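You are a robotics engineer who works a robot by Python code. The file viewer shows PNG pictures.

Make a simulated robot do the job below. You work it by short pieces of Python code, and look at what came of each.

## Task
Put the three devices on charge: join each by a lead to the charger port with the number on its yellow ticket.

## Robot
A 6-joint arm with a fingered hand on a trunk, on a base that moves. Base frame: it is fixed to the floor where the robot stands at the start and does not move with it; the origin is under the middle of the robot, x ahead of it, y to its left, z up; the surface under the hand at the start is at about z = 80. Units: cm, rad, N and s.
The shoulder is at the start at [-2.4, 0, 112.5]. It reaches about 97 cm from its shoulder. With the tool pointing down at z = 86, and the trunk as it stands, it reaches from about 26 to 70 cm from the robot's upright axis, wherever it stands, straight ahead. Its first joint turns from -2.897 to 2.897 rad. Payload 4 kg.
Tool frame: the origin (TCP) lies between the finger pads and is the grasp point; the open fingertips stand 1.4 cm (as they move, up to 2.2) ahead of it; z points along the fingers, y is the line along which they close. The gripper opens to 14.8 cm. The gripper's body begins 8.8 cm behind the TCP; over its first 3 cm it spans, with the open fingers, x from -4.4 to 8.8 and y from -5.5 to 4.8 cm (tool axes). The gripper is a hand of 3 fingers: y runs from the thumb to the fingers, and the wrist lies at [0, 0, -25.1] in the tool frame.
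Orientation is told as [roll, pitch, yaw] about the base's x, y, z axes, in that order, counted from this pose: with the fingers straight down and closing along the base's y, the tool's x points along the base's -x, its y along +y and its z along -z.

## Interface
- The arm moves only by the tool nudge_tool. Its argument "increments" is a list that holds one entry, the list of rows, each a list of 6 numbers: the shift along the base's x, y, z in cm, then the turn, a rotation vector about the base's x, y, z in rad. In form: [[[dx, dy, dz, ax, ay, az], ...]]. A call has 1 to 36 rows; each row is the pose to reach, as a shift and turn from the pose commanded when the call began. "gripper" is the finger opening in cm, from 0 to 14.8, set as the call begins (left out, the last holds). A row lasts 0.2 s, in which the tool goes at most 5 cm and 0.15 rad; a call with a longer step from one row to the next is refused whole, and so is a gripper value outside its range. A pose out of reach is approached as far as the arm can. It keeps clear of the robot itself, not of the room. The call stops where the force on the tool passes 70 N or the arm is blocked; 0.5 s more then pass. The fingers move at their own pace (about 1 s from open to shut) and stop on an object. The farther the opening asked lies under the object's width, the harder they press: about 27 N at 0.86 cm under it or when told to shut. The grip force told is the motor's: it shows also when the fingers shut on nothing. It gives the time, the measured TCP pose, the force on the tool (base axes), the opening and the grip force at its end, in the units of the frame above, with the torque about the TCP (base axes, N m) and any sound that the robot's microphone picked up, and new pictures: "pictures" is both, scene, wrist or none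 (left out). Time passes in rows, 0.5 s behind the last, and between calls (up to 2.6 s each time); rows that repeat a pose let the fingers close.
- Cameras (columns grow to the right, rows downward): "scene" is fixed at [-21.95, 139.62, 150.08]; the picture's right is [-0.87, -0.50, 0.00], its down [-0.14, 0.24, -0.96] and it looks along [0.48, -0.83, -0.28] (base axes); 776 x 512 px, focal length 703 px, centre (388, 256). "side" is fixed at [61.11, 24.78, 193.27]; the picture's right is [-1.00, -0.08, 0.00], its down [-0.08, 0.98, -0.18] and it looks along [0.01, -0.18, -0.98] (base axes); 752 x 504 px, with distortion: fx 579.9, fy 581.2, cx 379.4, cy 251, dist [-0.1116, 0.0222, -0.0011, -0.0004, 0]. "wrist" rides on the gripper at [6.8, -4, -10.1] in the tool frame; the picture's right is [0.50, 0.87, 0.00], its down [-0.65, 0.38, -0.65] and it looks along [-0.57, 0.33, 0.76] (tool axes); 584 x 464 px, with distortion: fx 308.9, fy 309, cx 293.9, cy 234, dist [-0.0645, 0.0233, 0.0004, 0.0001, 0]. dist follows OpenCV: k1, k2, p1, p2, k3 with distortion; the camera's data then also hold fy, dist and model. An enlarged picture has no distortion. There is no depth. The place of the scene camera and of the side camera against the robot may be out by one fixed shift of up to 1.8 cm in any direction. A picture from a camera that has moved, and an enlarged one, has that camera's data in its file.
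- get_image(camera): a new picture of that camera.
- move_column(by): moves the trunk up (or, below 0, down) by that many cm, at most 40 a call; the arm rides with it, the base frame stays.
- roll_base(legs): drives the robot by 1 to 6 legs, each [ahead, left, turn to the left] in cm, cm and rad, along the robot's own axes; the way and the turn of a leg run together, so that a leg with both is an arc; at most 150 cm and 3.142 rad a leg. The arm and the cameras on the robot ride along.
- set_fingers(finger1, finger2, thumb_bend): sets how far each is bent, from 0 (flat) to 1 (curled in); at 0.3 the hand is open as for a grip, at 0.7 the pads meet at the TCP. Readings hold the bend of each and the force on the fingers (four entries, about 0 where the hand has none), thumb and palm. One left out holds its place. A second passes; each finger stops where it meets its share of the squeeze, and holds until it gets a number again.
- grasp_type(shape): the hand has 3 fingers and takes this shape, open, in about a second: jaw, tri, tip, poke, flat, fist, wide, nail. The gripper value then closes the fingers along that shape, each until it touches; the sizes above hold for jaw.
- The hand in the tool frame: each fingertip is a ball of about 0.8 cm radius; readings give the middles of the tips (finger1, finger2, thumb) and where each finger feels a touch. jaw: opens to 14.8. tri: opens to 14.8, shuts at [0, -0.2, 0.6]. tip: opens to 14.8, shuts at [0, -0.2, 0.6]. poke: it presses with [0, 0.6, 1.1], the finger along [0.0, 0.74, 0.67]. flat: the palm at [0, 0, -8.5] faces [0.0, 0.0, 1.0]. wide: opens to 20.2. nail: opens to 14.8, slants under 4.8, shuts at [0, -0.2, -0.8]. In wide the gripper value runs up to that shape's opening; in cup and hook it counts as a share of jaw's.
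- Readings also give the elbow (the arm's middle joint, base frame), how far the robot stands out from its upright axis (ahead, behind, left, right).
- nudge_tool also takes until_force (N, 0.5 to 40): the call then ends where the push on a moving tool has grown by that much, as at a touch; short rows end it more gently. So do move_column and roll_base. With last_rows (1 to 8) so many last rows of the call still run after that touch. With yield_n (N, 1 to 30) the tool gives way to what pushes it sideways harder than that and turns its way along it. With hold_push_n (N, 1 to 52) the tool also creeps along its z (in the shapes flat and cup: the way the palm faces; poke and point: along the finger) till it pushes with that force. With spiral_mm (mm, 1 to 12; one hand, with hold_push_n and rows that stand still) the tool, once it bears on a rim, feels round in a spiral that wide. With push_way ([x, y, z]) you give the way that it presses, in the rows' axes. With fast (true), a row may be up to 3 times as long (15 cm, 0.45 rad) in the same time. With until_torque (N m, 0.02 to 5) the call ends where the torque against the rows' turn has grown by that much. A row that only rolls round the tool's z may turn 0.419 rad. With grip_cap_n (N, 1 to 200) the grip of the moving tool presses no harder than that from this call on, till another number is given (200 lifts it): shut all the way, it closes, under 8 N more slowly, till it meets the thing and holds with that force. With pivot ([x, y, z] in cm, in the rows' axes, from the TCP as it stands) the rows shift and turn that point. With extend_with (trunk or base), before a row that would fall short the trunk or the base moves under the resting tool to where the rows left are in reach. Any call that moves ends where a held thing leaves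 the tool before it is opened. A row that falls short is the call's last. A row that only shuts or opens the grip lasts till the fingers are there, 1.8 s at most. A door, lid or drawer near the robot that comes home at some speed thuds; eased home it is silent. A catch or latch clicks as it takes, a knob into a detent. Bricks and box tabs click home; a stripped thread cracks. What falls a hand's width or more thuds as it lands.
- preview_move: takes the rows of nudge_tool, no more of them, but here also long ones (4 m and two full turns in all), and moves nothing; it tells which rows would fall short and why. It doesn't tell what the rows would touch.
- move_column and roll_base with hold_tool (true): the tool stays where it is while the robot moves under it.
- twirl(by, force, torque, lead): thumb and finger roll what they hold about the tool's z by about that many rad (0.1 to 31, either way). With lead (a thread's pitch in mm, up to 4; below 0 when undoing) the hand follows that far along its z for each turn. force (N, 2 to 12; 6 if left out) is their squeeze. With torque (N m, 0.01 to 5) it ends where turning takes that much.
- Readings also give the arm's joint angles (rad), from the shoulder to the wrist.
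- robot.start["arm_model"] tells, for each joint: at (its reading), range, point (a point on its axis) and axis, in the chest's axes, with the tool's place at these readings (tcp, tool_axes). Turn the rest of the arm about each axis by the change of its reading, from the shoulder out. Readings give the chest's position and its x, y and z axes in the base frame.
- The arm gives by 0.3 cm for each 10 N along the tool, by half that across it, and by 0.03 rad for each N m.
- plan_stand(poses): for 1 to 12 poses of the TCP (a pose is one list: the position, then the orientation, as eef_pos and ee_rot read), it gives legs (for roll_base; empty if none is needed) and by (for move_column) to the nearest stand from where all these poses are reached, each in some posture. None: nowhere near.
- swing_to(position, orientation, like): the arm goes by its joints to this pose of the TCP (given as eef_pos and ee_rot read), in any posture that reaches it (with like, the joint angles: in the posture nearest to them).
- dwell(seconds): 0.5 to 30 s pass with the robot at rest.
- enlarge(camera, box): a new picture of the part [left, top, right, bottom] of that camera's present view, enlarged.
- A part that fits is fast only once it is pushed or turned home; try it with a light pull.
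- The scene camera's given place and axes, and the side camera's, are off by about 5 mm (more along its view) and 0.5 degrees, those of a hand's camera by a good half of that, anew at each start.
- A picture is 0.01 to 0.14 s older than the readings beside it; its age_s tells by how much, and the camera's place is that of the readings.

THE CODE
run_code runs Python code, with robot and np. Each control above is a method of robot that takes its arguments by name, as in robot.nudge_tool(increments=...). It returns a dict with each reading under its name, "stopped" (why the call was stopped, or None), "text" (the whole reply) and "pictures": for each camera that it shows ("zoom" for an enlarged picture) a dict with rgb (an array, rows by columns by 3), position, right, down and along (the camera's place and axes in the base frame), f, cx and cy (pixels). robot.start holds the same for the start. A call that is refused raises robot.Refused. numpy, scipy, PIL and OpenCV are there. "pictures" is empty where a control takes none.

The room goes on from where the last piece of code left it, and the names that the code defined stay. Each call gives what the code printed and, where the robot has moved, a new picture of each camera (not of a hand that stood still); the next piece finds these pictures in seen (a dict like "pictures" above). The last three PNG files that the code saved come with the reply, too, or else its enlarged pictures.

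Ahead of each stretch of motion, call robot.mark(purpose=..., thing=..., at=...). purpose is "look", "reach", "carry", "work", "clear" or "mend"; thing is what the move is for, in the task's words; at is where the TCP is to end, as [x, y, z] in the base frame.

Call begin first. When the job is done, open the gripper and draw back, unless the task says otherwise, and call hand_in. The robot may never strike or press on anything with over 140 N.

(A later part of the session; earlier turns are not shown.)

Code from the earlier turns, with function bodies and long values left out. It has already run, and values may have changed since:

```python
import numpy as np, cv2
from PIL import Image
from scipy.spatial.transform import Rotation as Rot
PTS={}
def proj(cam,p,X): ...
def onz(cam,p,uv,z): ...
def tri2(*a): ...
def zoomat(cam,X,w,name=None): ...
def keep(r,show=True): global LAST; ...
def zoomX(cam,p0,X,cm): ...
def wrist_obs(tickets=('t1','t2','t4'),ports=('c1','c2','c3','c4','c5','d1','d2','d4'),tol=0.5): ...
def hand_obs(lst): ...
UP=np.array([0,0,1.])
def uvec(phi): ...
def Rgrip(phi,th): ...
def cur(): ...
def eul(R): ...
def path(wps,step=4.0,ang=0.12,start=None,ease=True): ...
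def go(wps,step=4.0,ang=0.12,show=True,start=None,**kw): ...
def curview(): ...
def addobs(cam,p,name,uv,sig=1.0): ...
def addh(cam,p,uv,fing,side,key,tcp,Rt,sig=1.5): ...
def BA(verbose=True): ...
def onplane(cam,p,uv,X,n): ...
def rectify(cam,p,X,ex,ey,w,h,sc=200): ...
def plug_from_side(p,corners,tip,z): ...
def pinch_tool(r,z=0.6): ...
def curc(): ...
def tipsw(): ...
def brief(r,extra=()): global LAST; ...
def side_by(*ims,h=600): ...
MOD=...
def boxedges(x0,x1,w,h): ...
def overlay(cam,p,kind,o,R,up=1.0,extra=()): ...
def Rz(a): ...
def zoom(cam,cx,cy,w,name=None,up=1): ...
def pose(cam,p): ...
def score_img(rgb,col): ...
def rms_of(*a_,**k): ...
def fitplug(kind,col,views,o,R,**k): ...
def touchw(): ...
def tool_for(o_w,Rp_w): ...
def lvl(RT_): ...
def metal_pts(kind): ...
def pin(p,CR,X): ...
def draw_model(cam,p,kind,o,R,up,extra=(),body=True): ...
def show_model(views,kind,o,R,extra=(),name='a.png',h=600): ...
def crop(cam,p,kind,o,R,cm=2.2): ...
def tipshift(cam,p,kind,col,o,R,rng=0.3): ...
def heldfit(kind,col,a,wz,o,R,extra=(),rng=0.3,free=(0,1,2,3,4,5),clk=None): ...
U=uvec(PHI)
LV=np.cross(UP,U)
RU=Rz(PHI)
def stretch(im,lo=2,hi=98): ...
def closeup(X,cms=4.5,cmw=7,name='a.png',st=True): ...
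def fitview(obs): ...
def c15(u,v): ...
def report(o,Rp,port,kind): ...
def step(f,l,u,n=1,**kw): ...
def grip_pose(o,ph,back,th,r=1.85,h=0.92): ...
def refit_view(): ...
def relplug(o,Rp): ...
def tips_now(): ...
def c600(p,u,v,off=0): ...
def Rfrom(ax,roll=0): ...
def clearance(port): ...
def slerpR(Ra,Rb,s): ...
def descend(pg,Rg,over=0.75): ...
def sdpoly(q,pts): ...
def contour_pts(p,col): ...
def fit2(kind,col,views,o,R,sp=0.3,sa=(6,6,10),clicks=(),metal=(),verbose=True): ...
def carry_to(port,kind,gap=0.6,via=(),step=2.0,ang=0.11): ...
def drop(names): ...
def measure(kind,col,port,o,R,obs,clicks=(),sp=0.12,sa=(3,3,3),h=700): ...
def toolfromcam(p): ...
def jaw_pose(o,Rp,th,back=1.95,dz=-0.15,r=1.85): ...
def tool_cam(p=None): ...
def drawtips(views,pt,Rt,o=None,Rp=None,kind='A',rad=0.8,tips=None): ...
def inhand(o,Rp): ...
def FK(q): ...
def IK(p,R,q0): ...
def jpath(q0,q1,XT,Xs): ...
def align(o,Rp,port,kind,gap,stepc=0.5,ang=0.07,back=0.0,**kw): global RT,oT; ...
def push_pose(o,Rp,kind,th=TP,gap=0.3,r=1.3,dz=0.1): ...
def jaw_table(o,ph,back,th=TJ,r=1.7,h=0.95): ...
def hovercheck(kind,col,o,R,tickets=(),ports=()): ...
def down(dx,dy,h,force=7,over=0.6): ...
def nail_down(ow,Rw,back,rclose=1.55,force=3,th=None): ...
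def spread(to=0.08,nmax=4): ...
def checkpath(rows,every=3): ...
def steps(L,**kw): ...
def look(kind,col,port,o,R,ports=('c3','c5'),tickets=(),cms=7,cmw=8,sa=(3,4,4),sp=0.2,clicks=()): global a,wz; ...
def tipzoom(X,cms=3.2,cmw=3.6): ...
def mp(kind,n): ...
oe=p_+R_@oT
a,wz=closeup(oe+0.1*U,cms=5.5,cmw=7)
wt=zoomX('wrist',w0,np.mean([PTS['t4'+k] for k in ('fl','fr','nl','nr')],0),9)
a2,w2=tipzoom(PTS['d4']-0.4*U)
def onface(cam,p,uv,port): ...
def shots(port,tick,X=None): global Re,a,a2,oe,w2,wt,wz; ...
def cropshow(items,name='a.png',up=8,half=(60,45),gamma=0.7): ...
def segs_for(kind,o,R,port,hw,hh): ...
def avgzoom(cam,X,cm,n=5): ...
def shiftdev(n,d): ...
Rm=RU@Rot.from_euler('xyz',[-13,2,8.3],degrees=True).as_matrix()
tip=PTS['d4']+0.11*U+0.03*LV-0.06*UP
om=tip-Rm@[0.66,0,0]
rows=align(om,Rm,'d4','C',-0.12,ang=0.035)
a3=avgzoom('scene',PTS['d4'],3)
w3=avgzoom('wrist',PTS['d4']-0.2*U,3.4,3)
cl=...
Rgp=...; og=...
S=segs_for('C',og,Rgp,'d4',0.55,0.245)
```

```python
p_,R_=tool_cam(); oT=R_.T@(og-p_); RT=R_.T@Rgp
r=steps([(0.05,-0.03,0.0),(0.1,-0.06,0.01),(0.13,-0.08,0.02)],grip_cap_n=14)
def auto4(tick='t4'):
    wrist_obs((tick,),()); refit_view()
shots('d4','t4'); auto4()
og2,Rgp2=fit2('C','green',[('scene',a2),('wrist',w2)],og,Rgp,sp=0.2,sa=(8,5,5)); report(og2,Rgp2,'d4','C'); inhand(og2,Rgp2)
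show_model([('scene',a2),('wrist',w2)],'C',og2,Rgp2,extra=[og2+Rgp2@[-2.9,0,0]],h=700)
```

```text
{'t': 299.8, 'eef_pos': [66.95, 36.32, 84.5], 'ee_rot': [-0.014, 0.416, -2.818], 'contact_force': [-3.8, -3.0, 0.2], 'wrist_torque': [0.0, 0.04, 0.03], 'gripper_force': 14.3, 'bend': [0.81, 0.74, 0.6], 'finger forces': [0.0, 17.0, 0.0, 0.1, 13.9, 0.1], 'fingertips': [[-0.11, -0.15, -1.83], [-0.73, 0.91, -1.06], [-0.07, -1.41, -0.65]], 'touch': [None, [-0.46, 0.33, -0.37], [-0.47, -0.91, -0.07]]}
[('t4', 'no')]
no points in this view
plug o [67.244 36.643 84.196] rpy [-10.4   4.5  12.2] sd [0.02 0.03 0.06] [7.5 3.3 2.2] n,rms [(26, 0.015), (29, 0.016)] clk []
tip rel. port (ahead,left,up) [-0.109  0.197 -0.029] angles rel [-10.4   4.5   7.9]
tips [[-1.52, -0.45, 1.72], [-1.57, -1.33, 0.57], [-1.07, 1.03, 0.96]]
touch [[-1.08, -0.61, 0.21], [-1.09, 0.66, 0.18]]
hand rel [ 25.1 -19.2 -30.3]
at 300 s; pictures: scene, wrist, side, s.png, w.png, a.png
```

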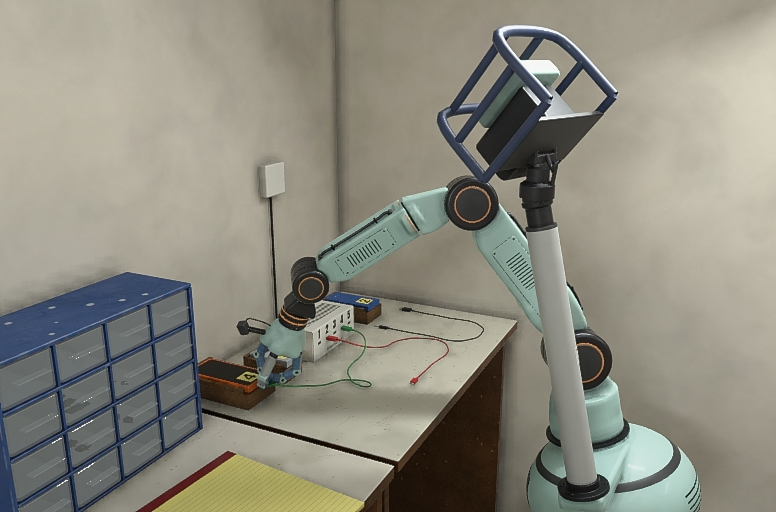

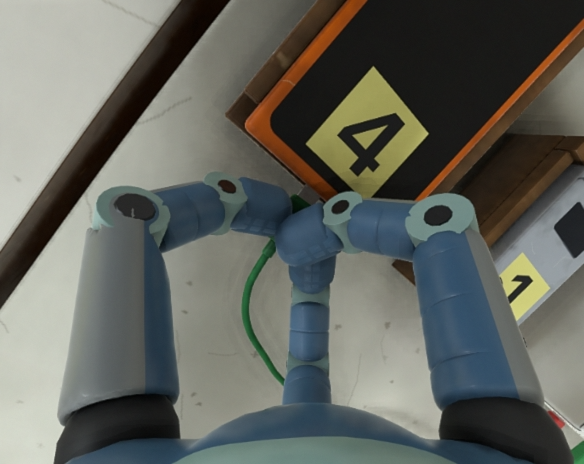

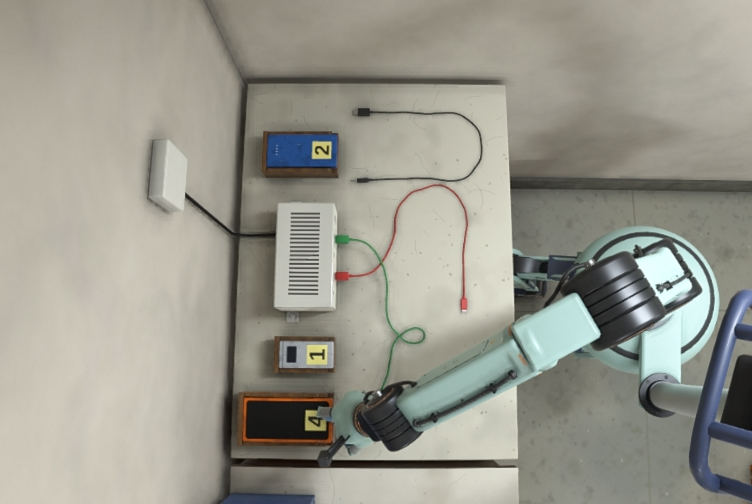

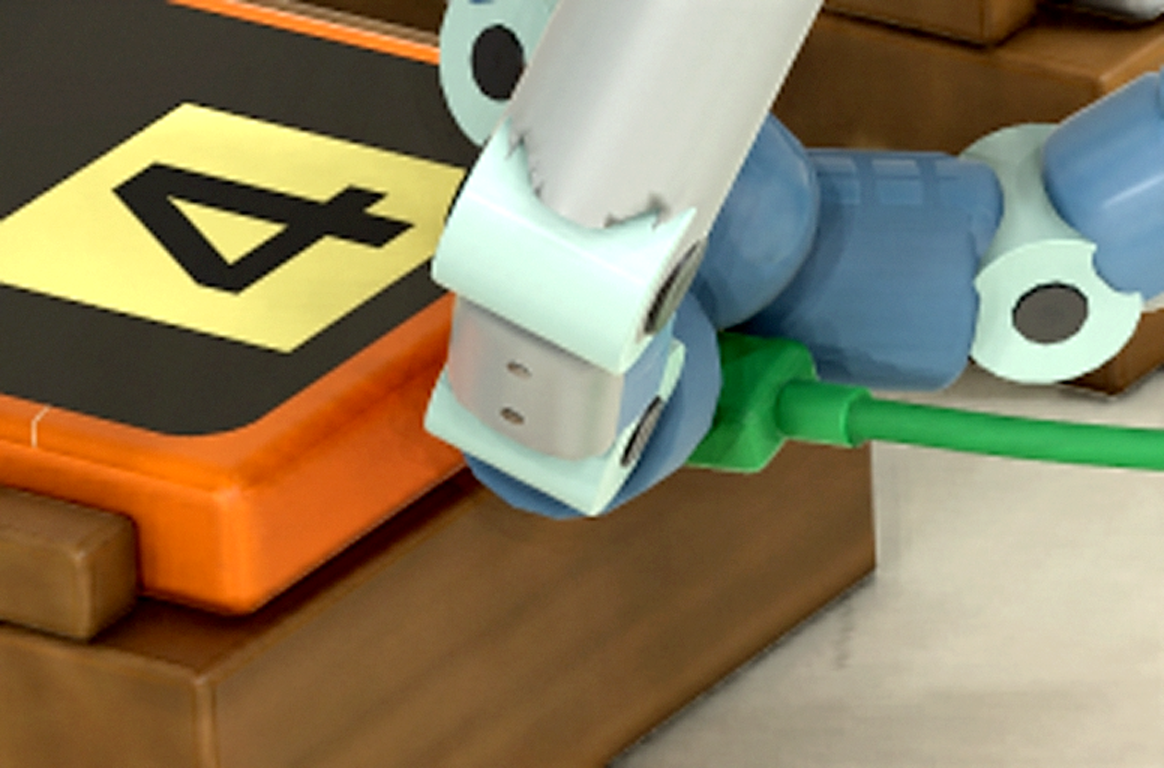

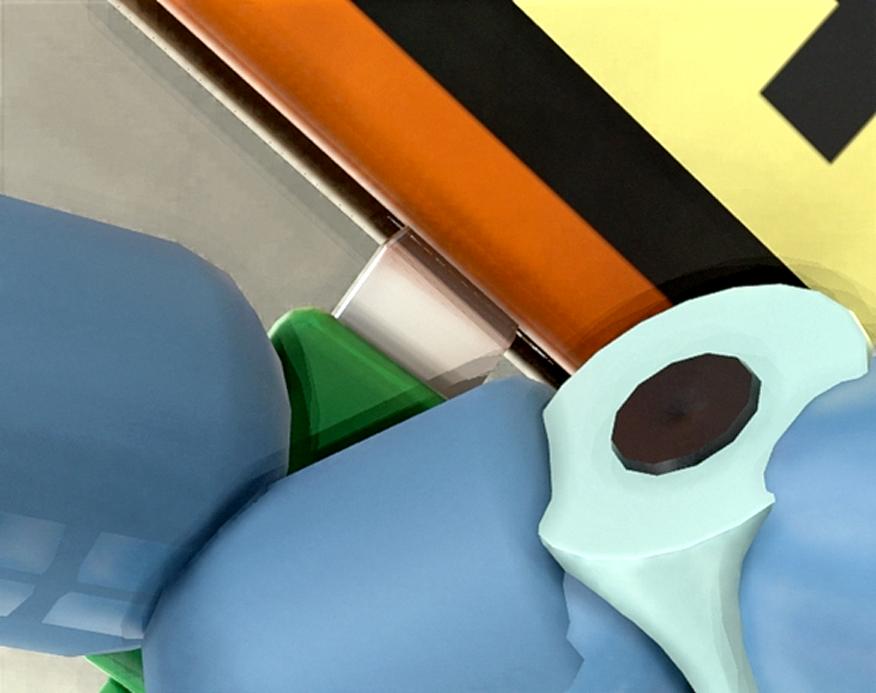

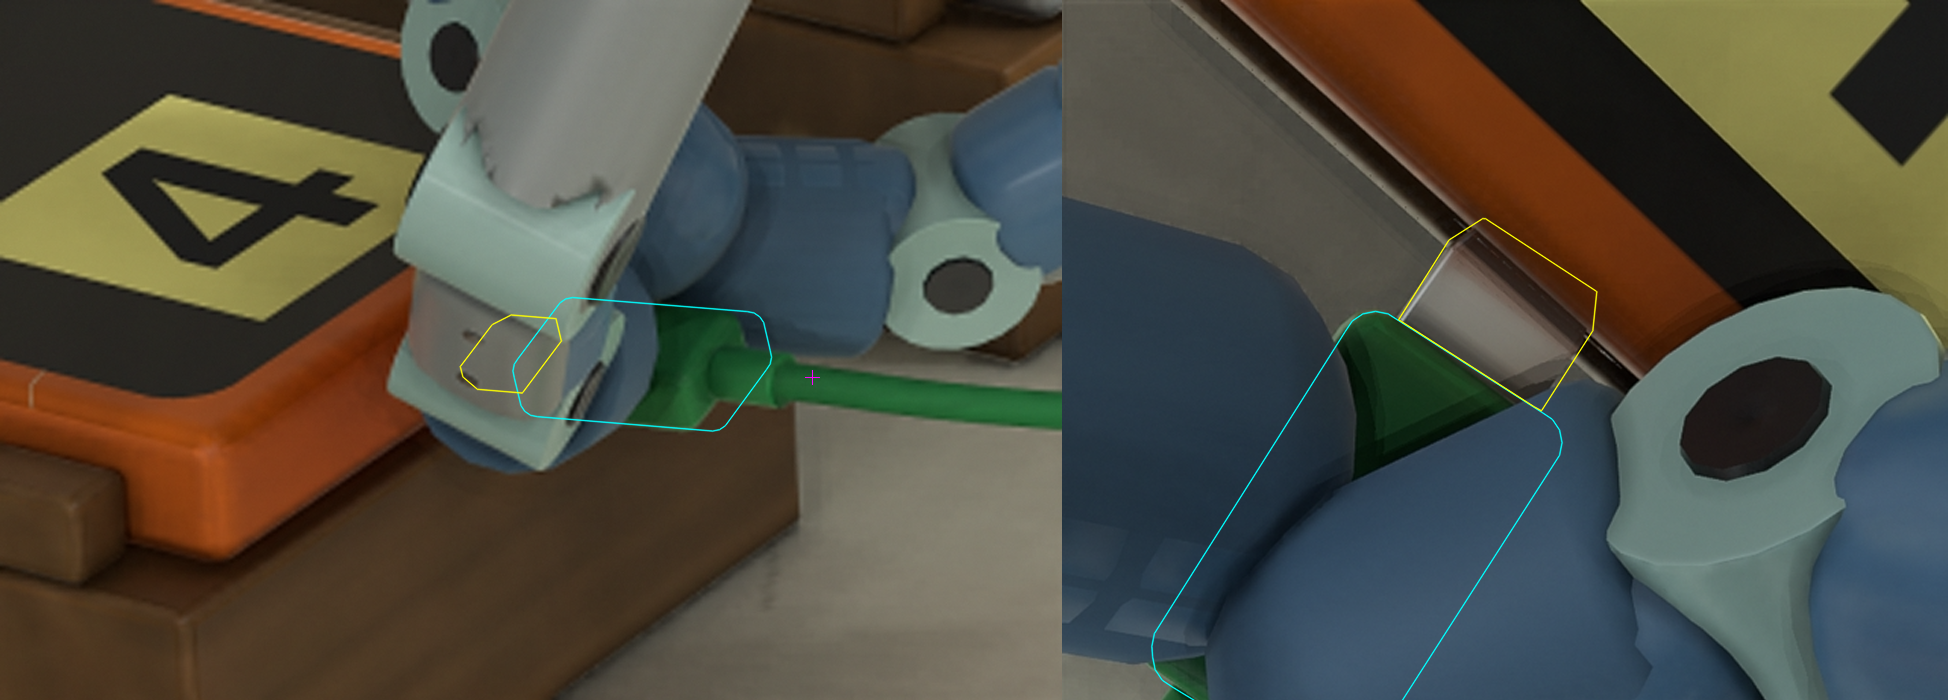

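```python
r=steps([(0.04,-0.04,0.0),(0.08,-0.08,0.0),(0.1,-0.1,0.0)],grip_cap_n=7)
shots('d4','t4')
```

```text
{'t': 300.8, 'eef_pos': [67.17, 36.36, 84.5], 'ee_rot': [-0.014, 0.418, -2.816], 'contact_force': [-0.7, 1.2, 1.3], 'wrist_torque': [-0.02, 0.02, 0.01], 'gripper_force': 3.5, 'bend': [0.75, 0.72, 0.6], 'finger forces': [0.1, 4.1, 0.1, 0.1, 4.7, 0.1], 'fingertips': [[0.75, 0.48, -1.08], [-1.03, 0.84, -0.75], [-0.03, -1.47, -0.88]], 'touch': [None, [-0.81, 0.19, -0.13], [-0.48, -1.02, -0.11]]}
at 301 s; pictures: scene, wrist, side, b.png, s.png, w.png
```

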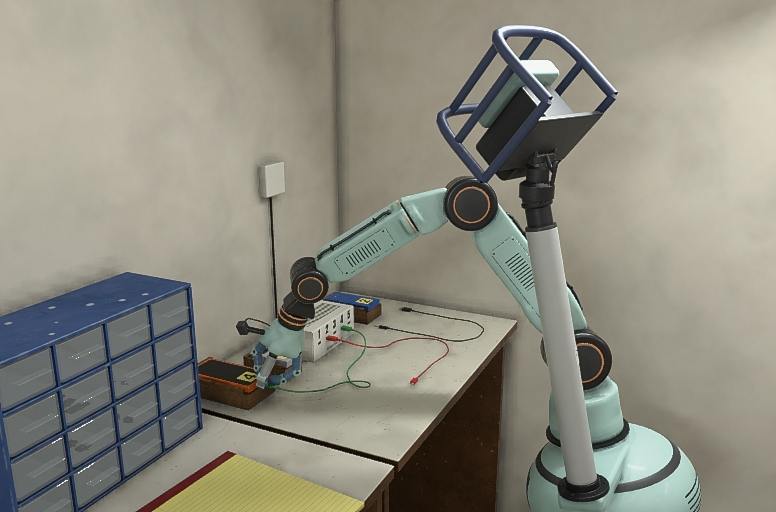

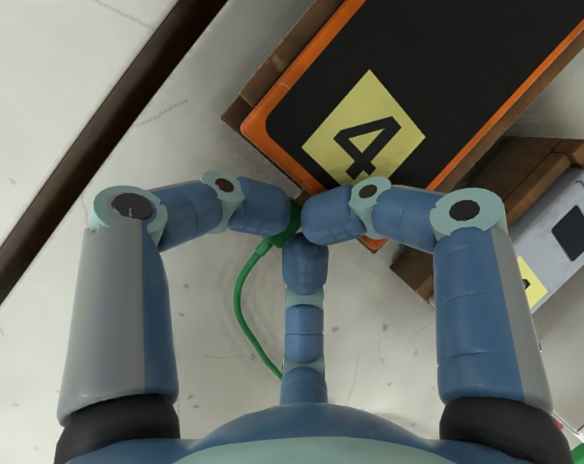

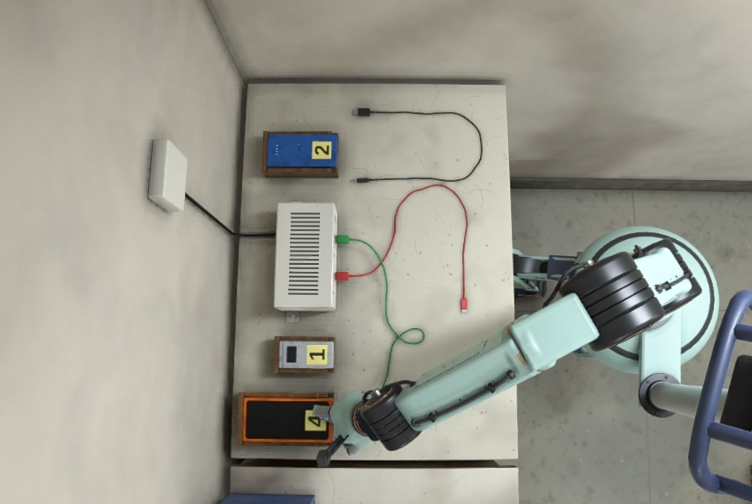

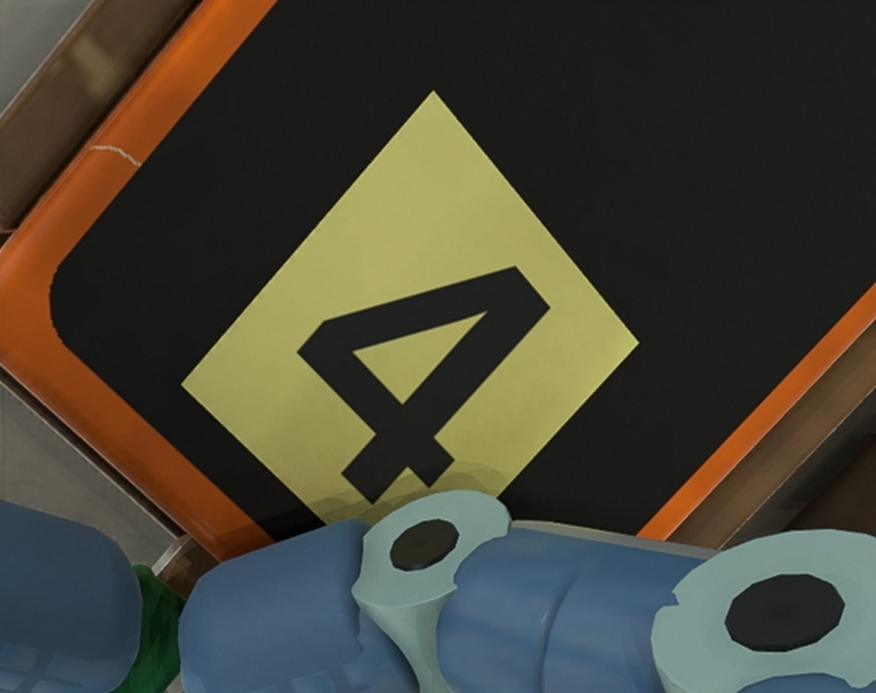

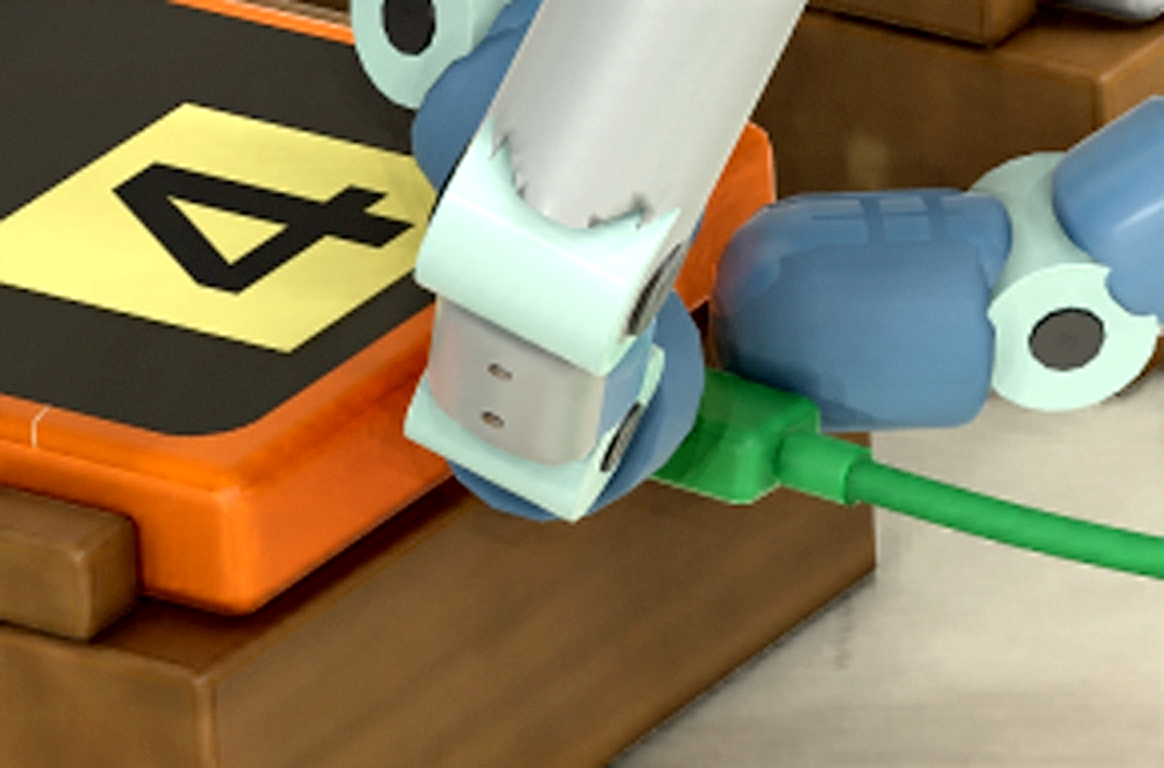

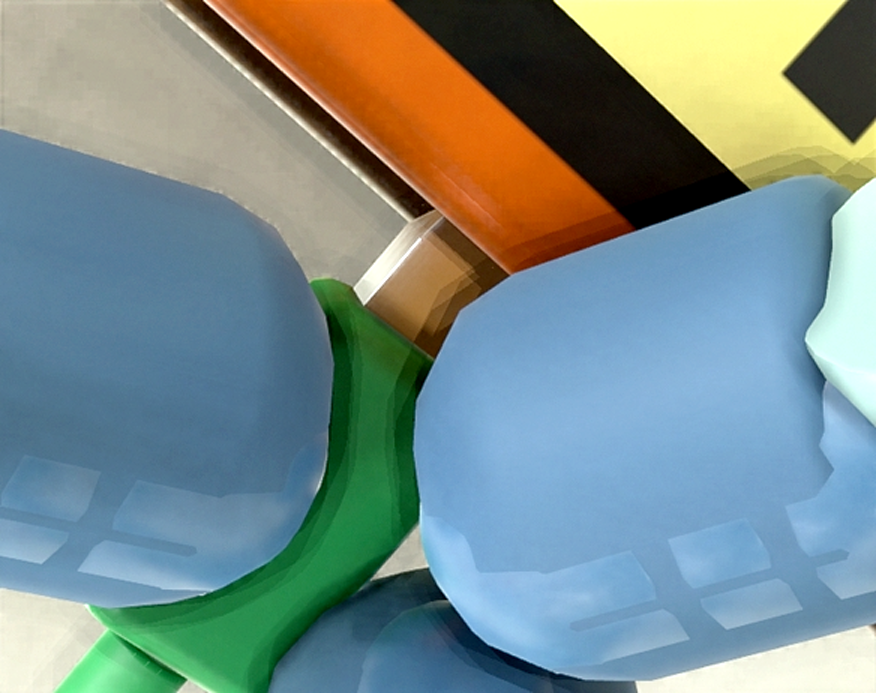

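```python
fitview([(wt,PTS['t4nl'],c15(181,384)),(wt,PTS['t4fl'],c15(434,90)),(wt,PTS['t4fr'],c15(640,343))])
cl=[('wrist',w2,mp('C','tlc'),c15(421,236)),('wrist',w2,mp('C','tlb'),c15(364,305)),('scene',a2,[-2.9,0,0],c15(858,478))]
og,Rgp=fit2('C','green',[('scene',a2),('wrist',w2),('wrist',wz)],PTS['d4']-0.58*U-0.05*UP,RU@Rot.from_euler('xyz',[0,-5,0],degrees=True).as_matrix(),sp=0.3,sa=(10,8,8),clicks=cl); report(og,Rgp,'d4','C'); inhand(og,Rgp)
show_model([('scene',a2),('wrist',w2)],'C',og,Rgp,extra=[og+Rgp@[-2.9,0,0]],h=700)
```

```text
view e [ 0.119 -0.023  0.035  0.    -0.     0.   ] res [ 0.003  0.004  0.001 -0.002 -0.001 -0.003]
plug o [67.471 36.613 84.112] rpy [ 9.  -4.9  6.8] sd [0.02 0.02 0.04] [2.9 1.5 1. ] n,rms [(36, 0.006), (23, 0.011), (19, 0.026)] clk [ 0.01 -0.01 -0.01  0.01  0.    0.  ]
tip rel. port (ahead,left,up) [ 0.12   0.088 -0.004] angles rel [ 9.  -4.9  2.5]
tips [[0.26, -0.47, 1.65], [-1.2, -1.26, 0.86], [-0.8, 1.23, 1.0]]
touch [[-0.94, -0.6, 0.26], [-0.88, 0.65, 0.19]]
hand rel [  2.5 -18.4 -17.2]
at 301 s; pictures: a.png
```

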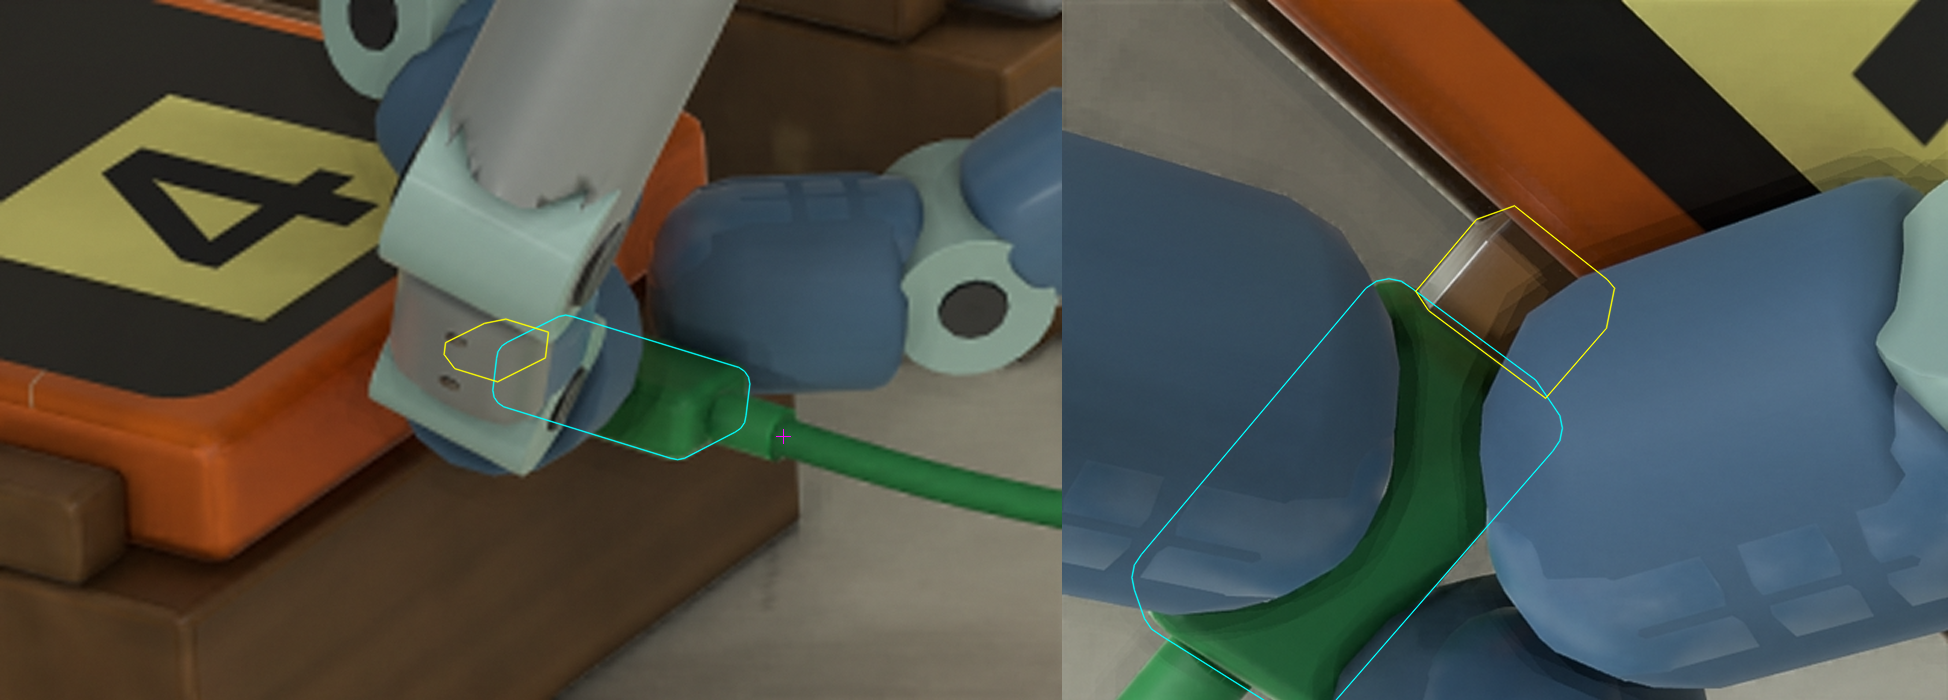

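```python
r=steps([(0.03*i,-0.005*i,0.004*i) for i in range(1,9)],grip_cap_n=10,until_force=6)
shots('d4','t4')
```

```text
{'t': 302.7, 'eef_pos': [67.27, 36.32, 84.54], 'ee_rot': [-0.011, 0.415, -2.817], 'contact_force': [-1.9, 0.7, -0.5], 'wrist_torque': [0.01, 0.02, 0.0], 'gripper_force': 4.5, 'bend': [0.75, 0.72, 0.6], 'finger forces': [0.0, 4.6, 0.1, 0.1, 5.3, 0.0], 'fingertips': [[0.75, 0.42, -0.93], [-1.21, 0.8, -0.79], [-0.03, -1.47, -0.88]], 'touch': [None, [-0.98, 0.11, -0.05], [-0.51, -1.04, -0.01]]}
at 303 s; pictures: scene, wrist, side, b.png, s.png, w.png
```

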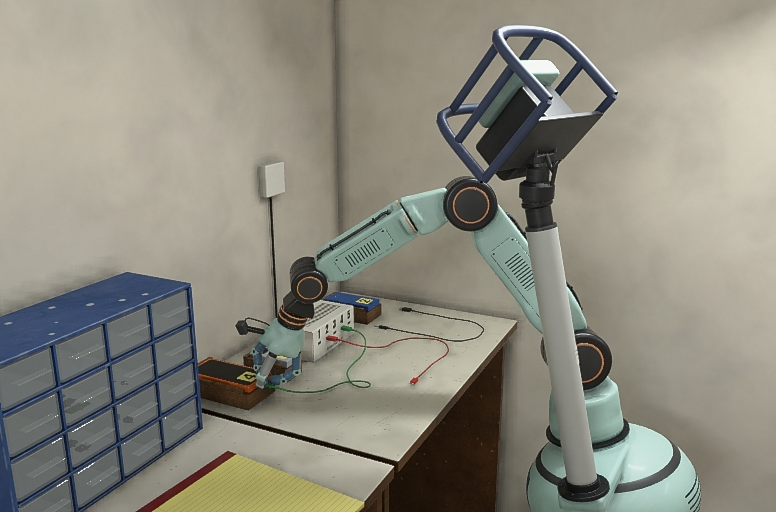

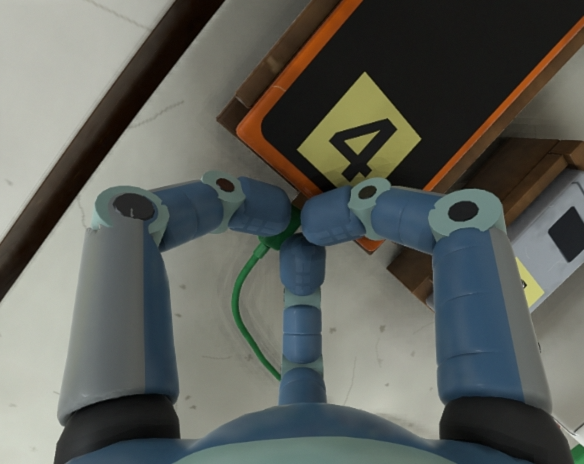

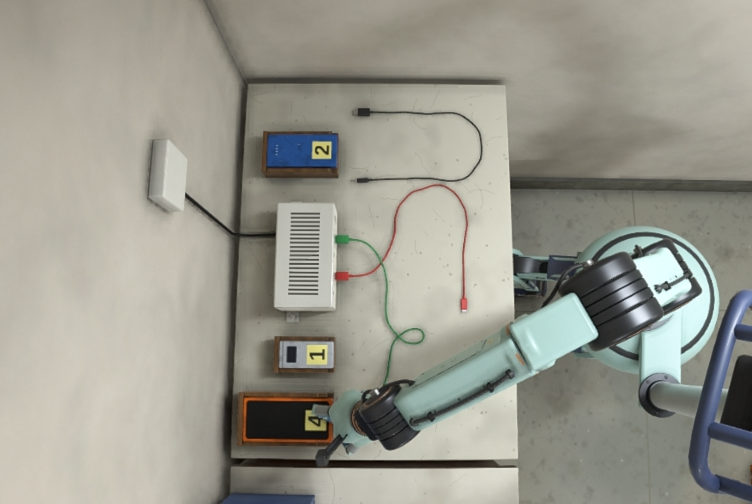

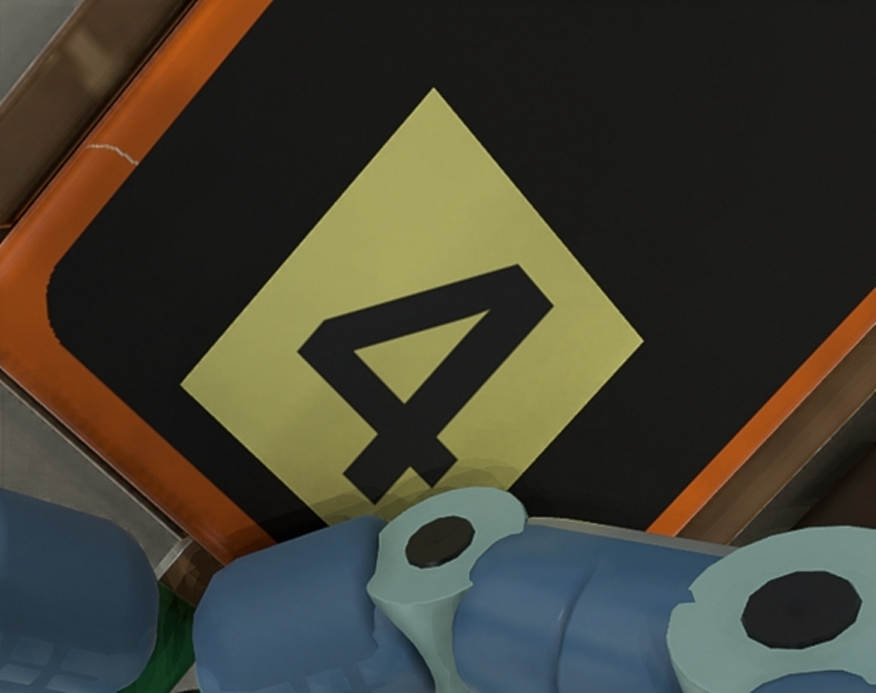

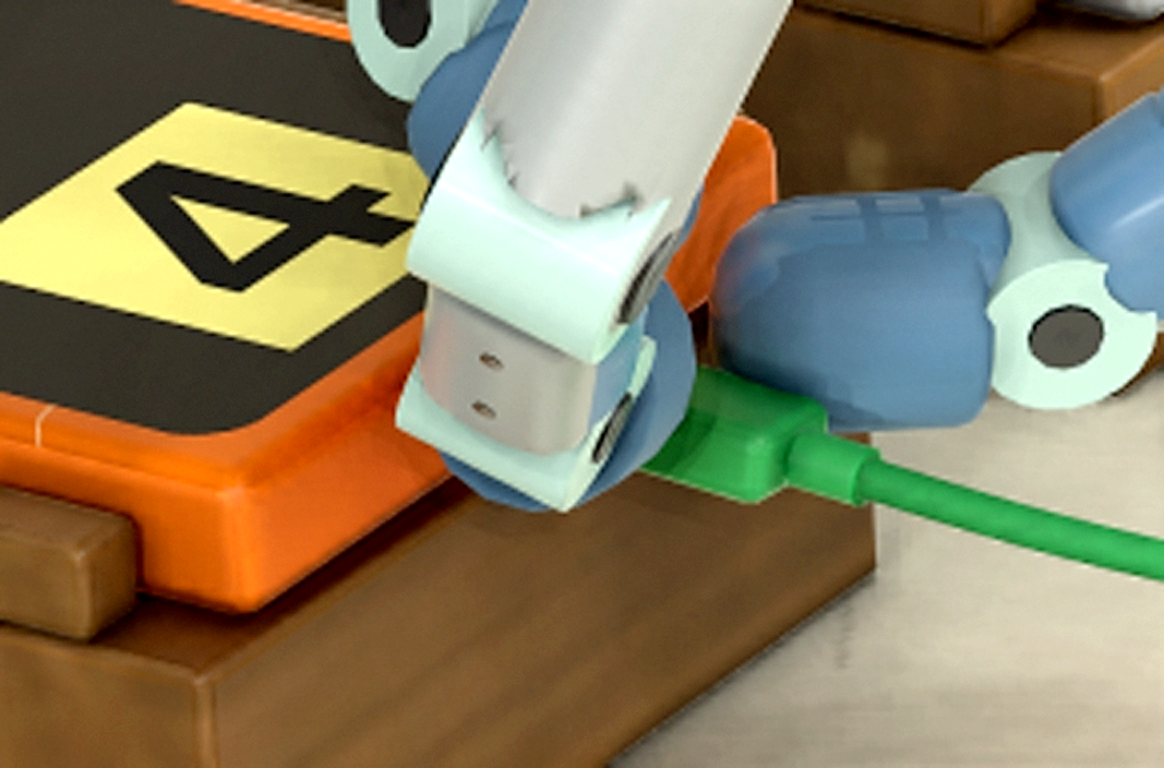

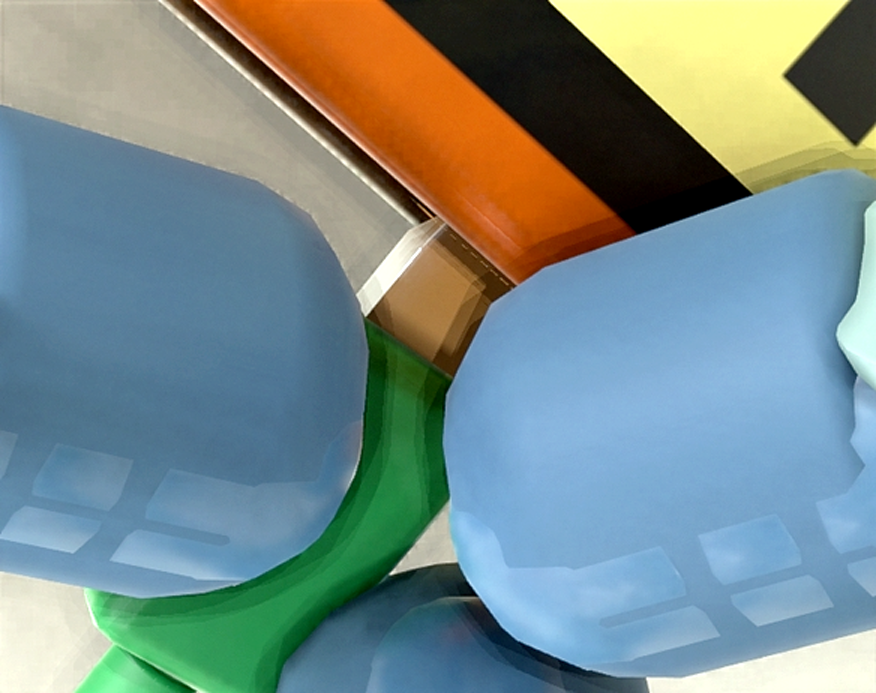

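```python
print('scene pred',(proj('scene',a2,PTS['t4nl'])[0]+0.5)*1.5-0.5,(proj('scene',a2,PTS['t4fr'])[0]+0.5)*1.5-0.5)
pb=avgzoom('side',PTS['t4nl']+[1.5,-1.7,0],8,4)
im=cv2.resize(pb['rgb'],None,fx=1.5,fy=1.5,interpolation=cv2.INTER_CUBIC)
q=(proj('side',pb,np.array([PTS['t4'+k] for k in ('fl','fr','nr','nl')]))+0.5)*1.5-0.5
cv2.polylines(im,[np.round(q*16).astype(np.int32)],True,(255,0,255),1,cv2.LINE_AA,4); Image.fromarray(im).save('b.png')
shiftdev('4',0.045*U+0.03*LV)
fitview([(wt,PTS['t4nl'],c15(180,384)),(wt,PTS['t4fl'],c15(434,87)),(wt,PTS['t4fr'],c15(644,341))])
cl=[('wrist',w2,mp('C','tlc'),c15(423,243)),('wrist',w2,mp('C','tlb'),c15(366,314)),('scene',a2,[-2.9,0,0],c15(867,478))]
og,Rgp=fit2('C','green',[('scene',a2),('wrist',w2),('wrist',wz)],og,Rgp,sp=0.3,sa=(10,8,8),clicks=cl); report(og,Rgp,'d4','C'); inhand(og,Rgp)
show_model([('scene',a2),('wrist',w2)],'C',og,Rgp,extra=[og+Rgp@[-2.9,0,0]],h=700)
```

```text
scene pred [289.912 350.538] [186.968 102.408]
view e [ 0.129 -0.079 -0.04   0.     0.    -0.001] res [ 0.003 -0.005  0.006  0.001 -0.006  0.003]
plug o [67.493 36.549 84.1  ] rpy [11.3 -6.4  9. ] sd [0.01 0.02 0.03] [2.5 1.1 0.8] n,rms [(43, 0.006), (25, 0.005), (18, 0.007)] clk [ 0.01 -0.01 -0.   -0.    0.    0.01]
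tip rel. port (ahead,left,up) [0.134 0.078 0.001] angles rel [11.3 -6.4  4.7]
tips [[0.44, -0.41, 1.59], [-1.3, -1.2, 1.0], [-0.6, 1.26, 1.02]]
touch [[-0.99, -0.57, 0.24], [-0.73, 0.65, 0.14]]
hand rel [ -0.6 -18.1 -18.8]
at 303 s; pictures: b.png, a.png
```

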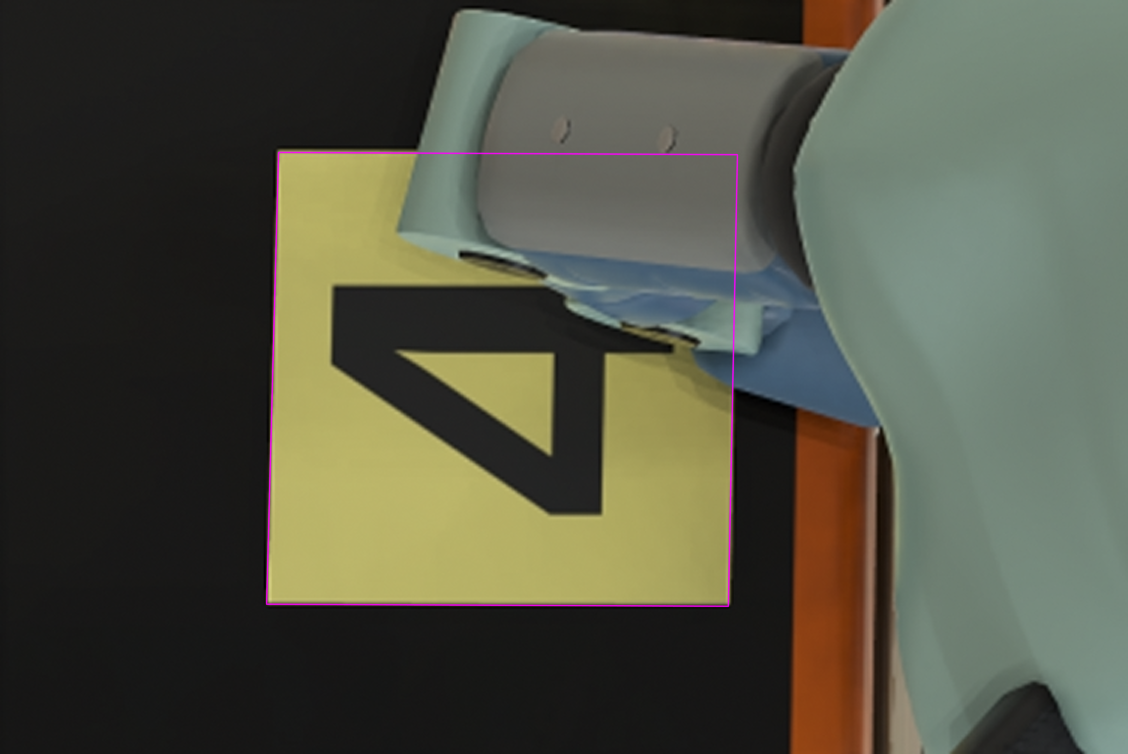

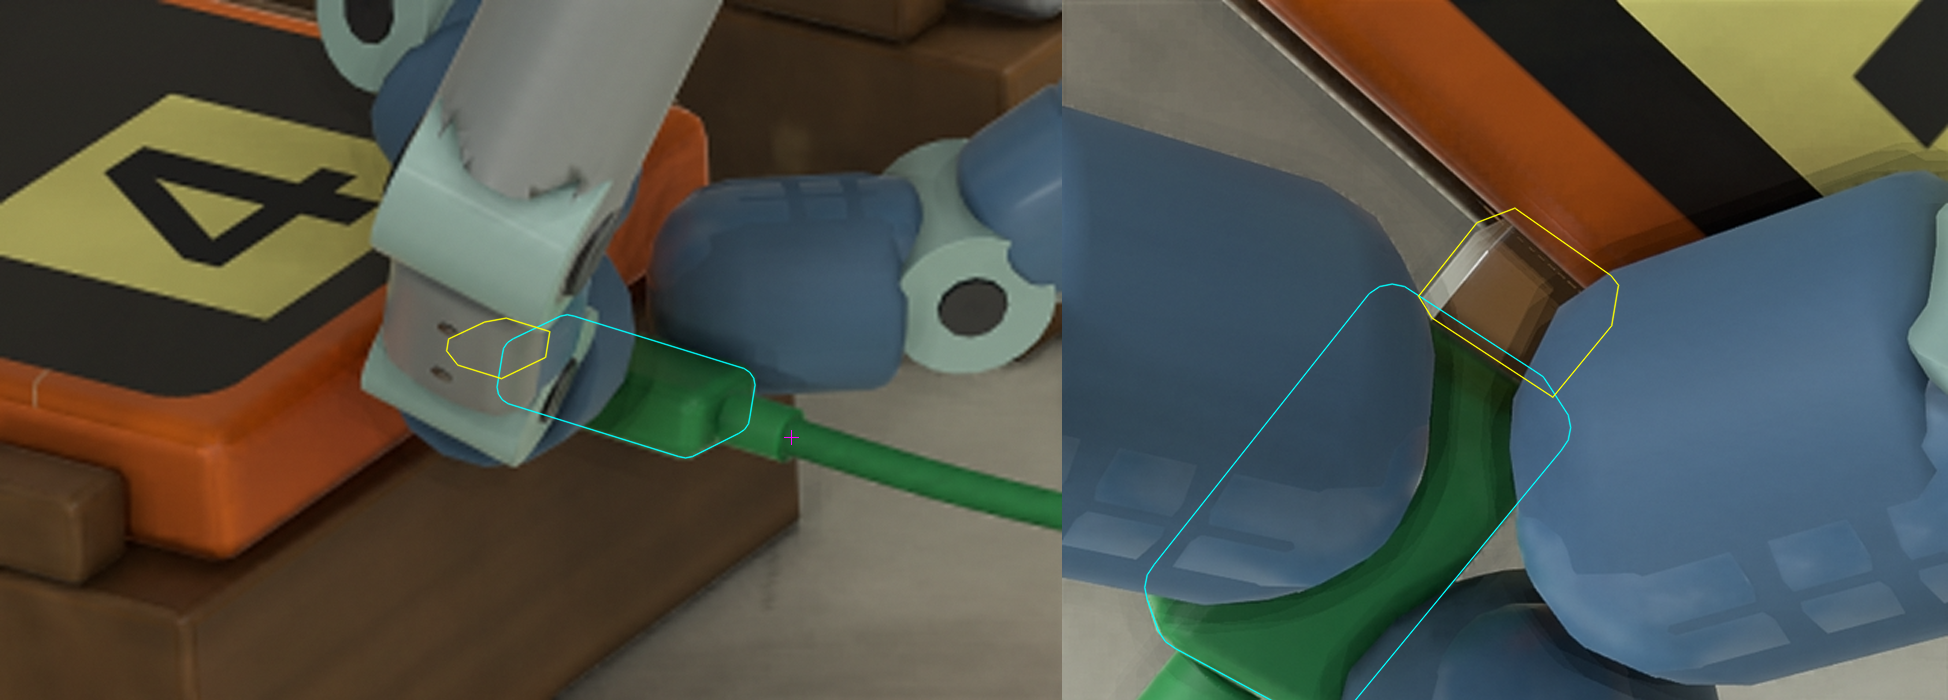

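```python
def repose(o,Rp,port,kind,depth,pin_,rot,n=6,lat=0.0,up=0.0,**kw):
    """bring the pinched point pin_ (plug frame) onto the port axis, hand turning by rot (deg about U,LV,UP)"""
    p_,R_=tool_cam(); X0=o+Rp@np.array(pin_); X1=PTS[port]+RU@(np.array(pin_)+[depth-MOD[kind]['l'],lat,up])
    rv=RU@np.radians(rot); print('pinch shift',(X1-X0)@RU); rows=[]
    for i in range(1,n+1):
        s=i/n; Rr=Rot.from_rotvec(rv*s); p=X0+(X1-X0)*s+Rr.apply(p_-X0); rows.append([float(v) for v in np.r_[p-p_,rv*s]])
    return brief(robot.nudge_tool(increments=[rows],**kw))
r=repose(og,Rgp,'d4','C',0.15,[-0.86,0,0.19],[-11,0,0],lat=0.02,until_force=5)
shots('d4','t4')
```

```text
pinch shift [0.019 0.104 0.174]
{'t': 304.3, 'eef_pos': [67.38, 36.28, 84.8], 'ee_rot': [0.185, 0.36, -2.738], 'contact_force': [-1.0, 0.7, 0.2], 'wrist_torque': [0.0, 0.0, 0.03], 'gripper_force': 4.5, 'bend': [0.75, 0.71, 0.6], 'finger forces': [0.0, 4.8, 0.0, 0.0, 5.1, 0.1], 'fingertips': [[0.83, 0.35, -1.11], [-1.28, 0.83, -0.72], [-0.03, -1.47, -0.88]], 'touch': [None, [-1.06, 0.19, 0.0], [-0.57, -0.9, -0.08]]}
at 304 s; pictures: scene, wrist, side, b.png, s.png, w.png
```

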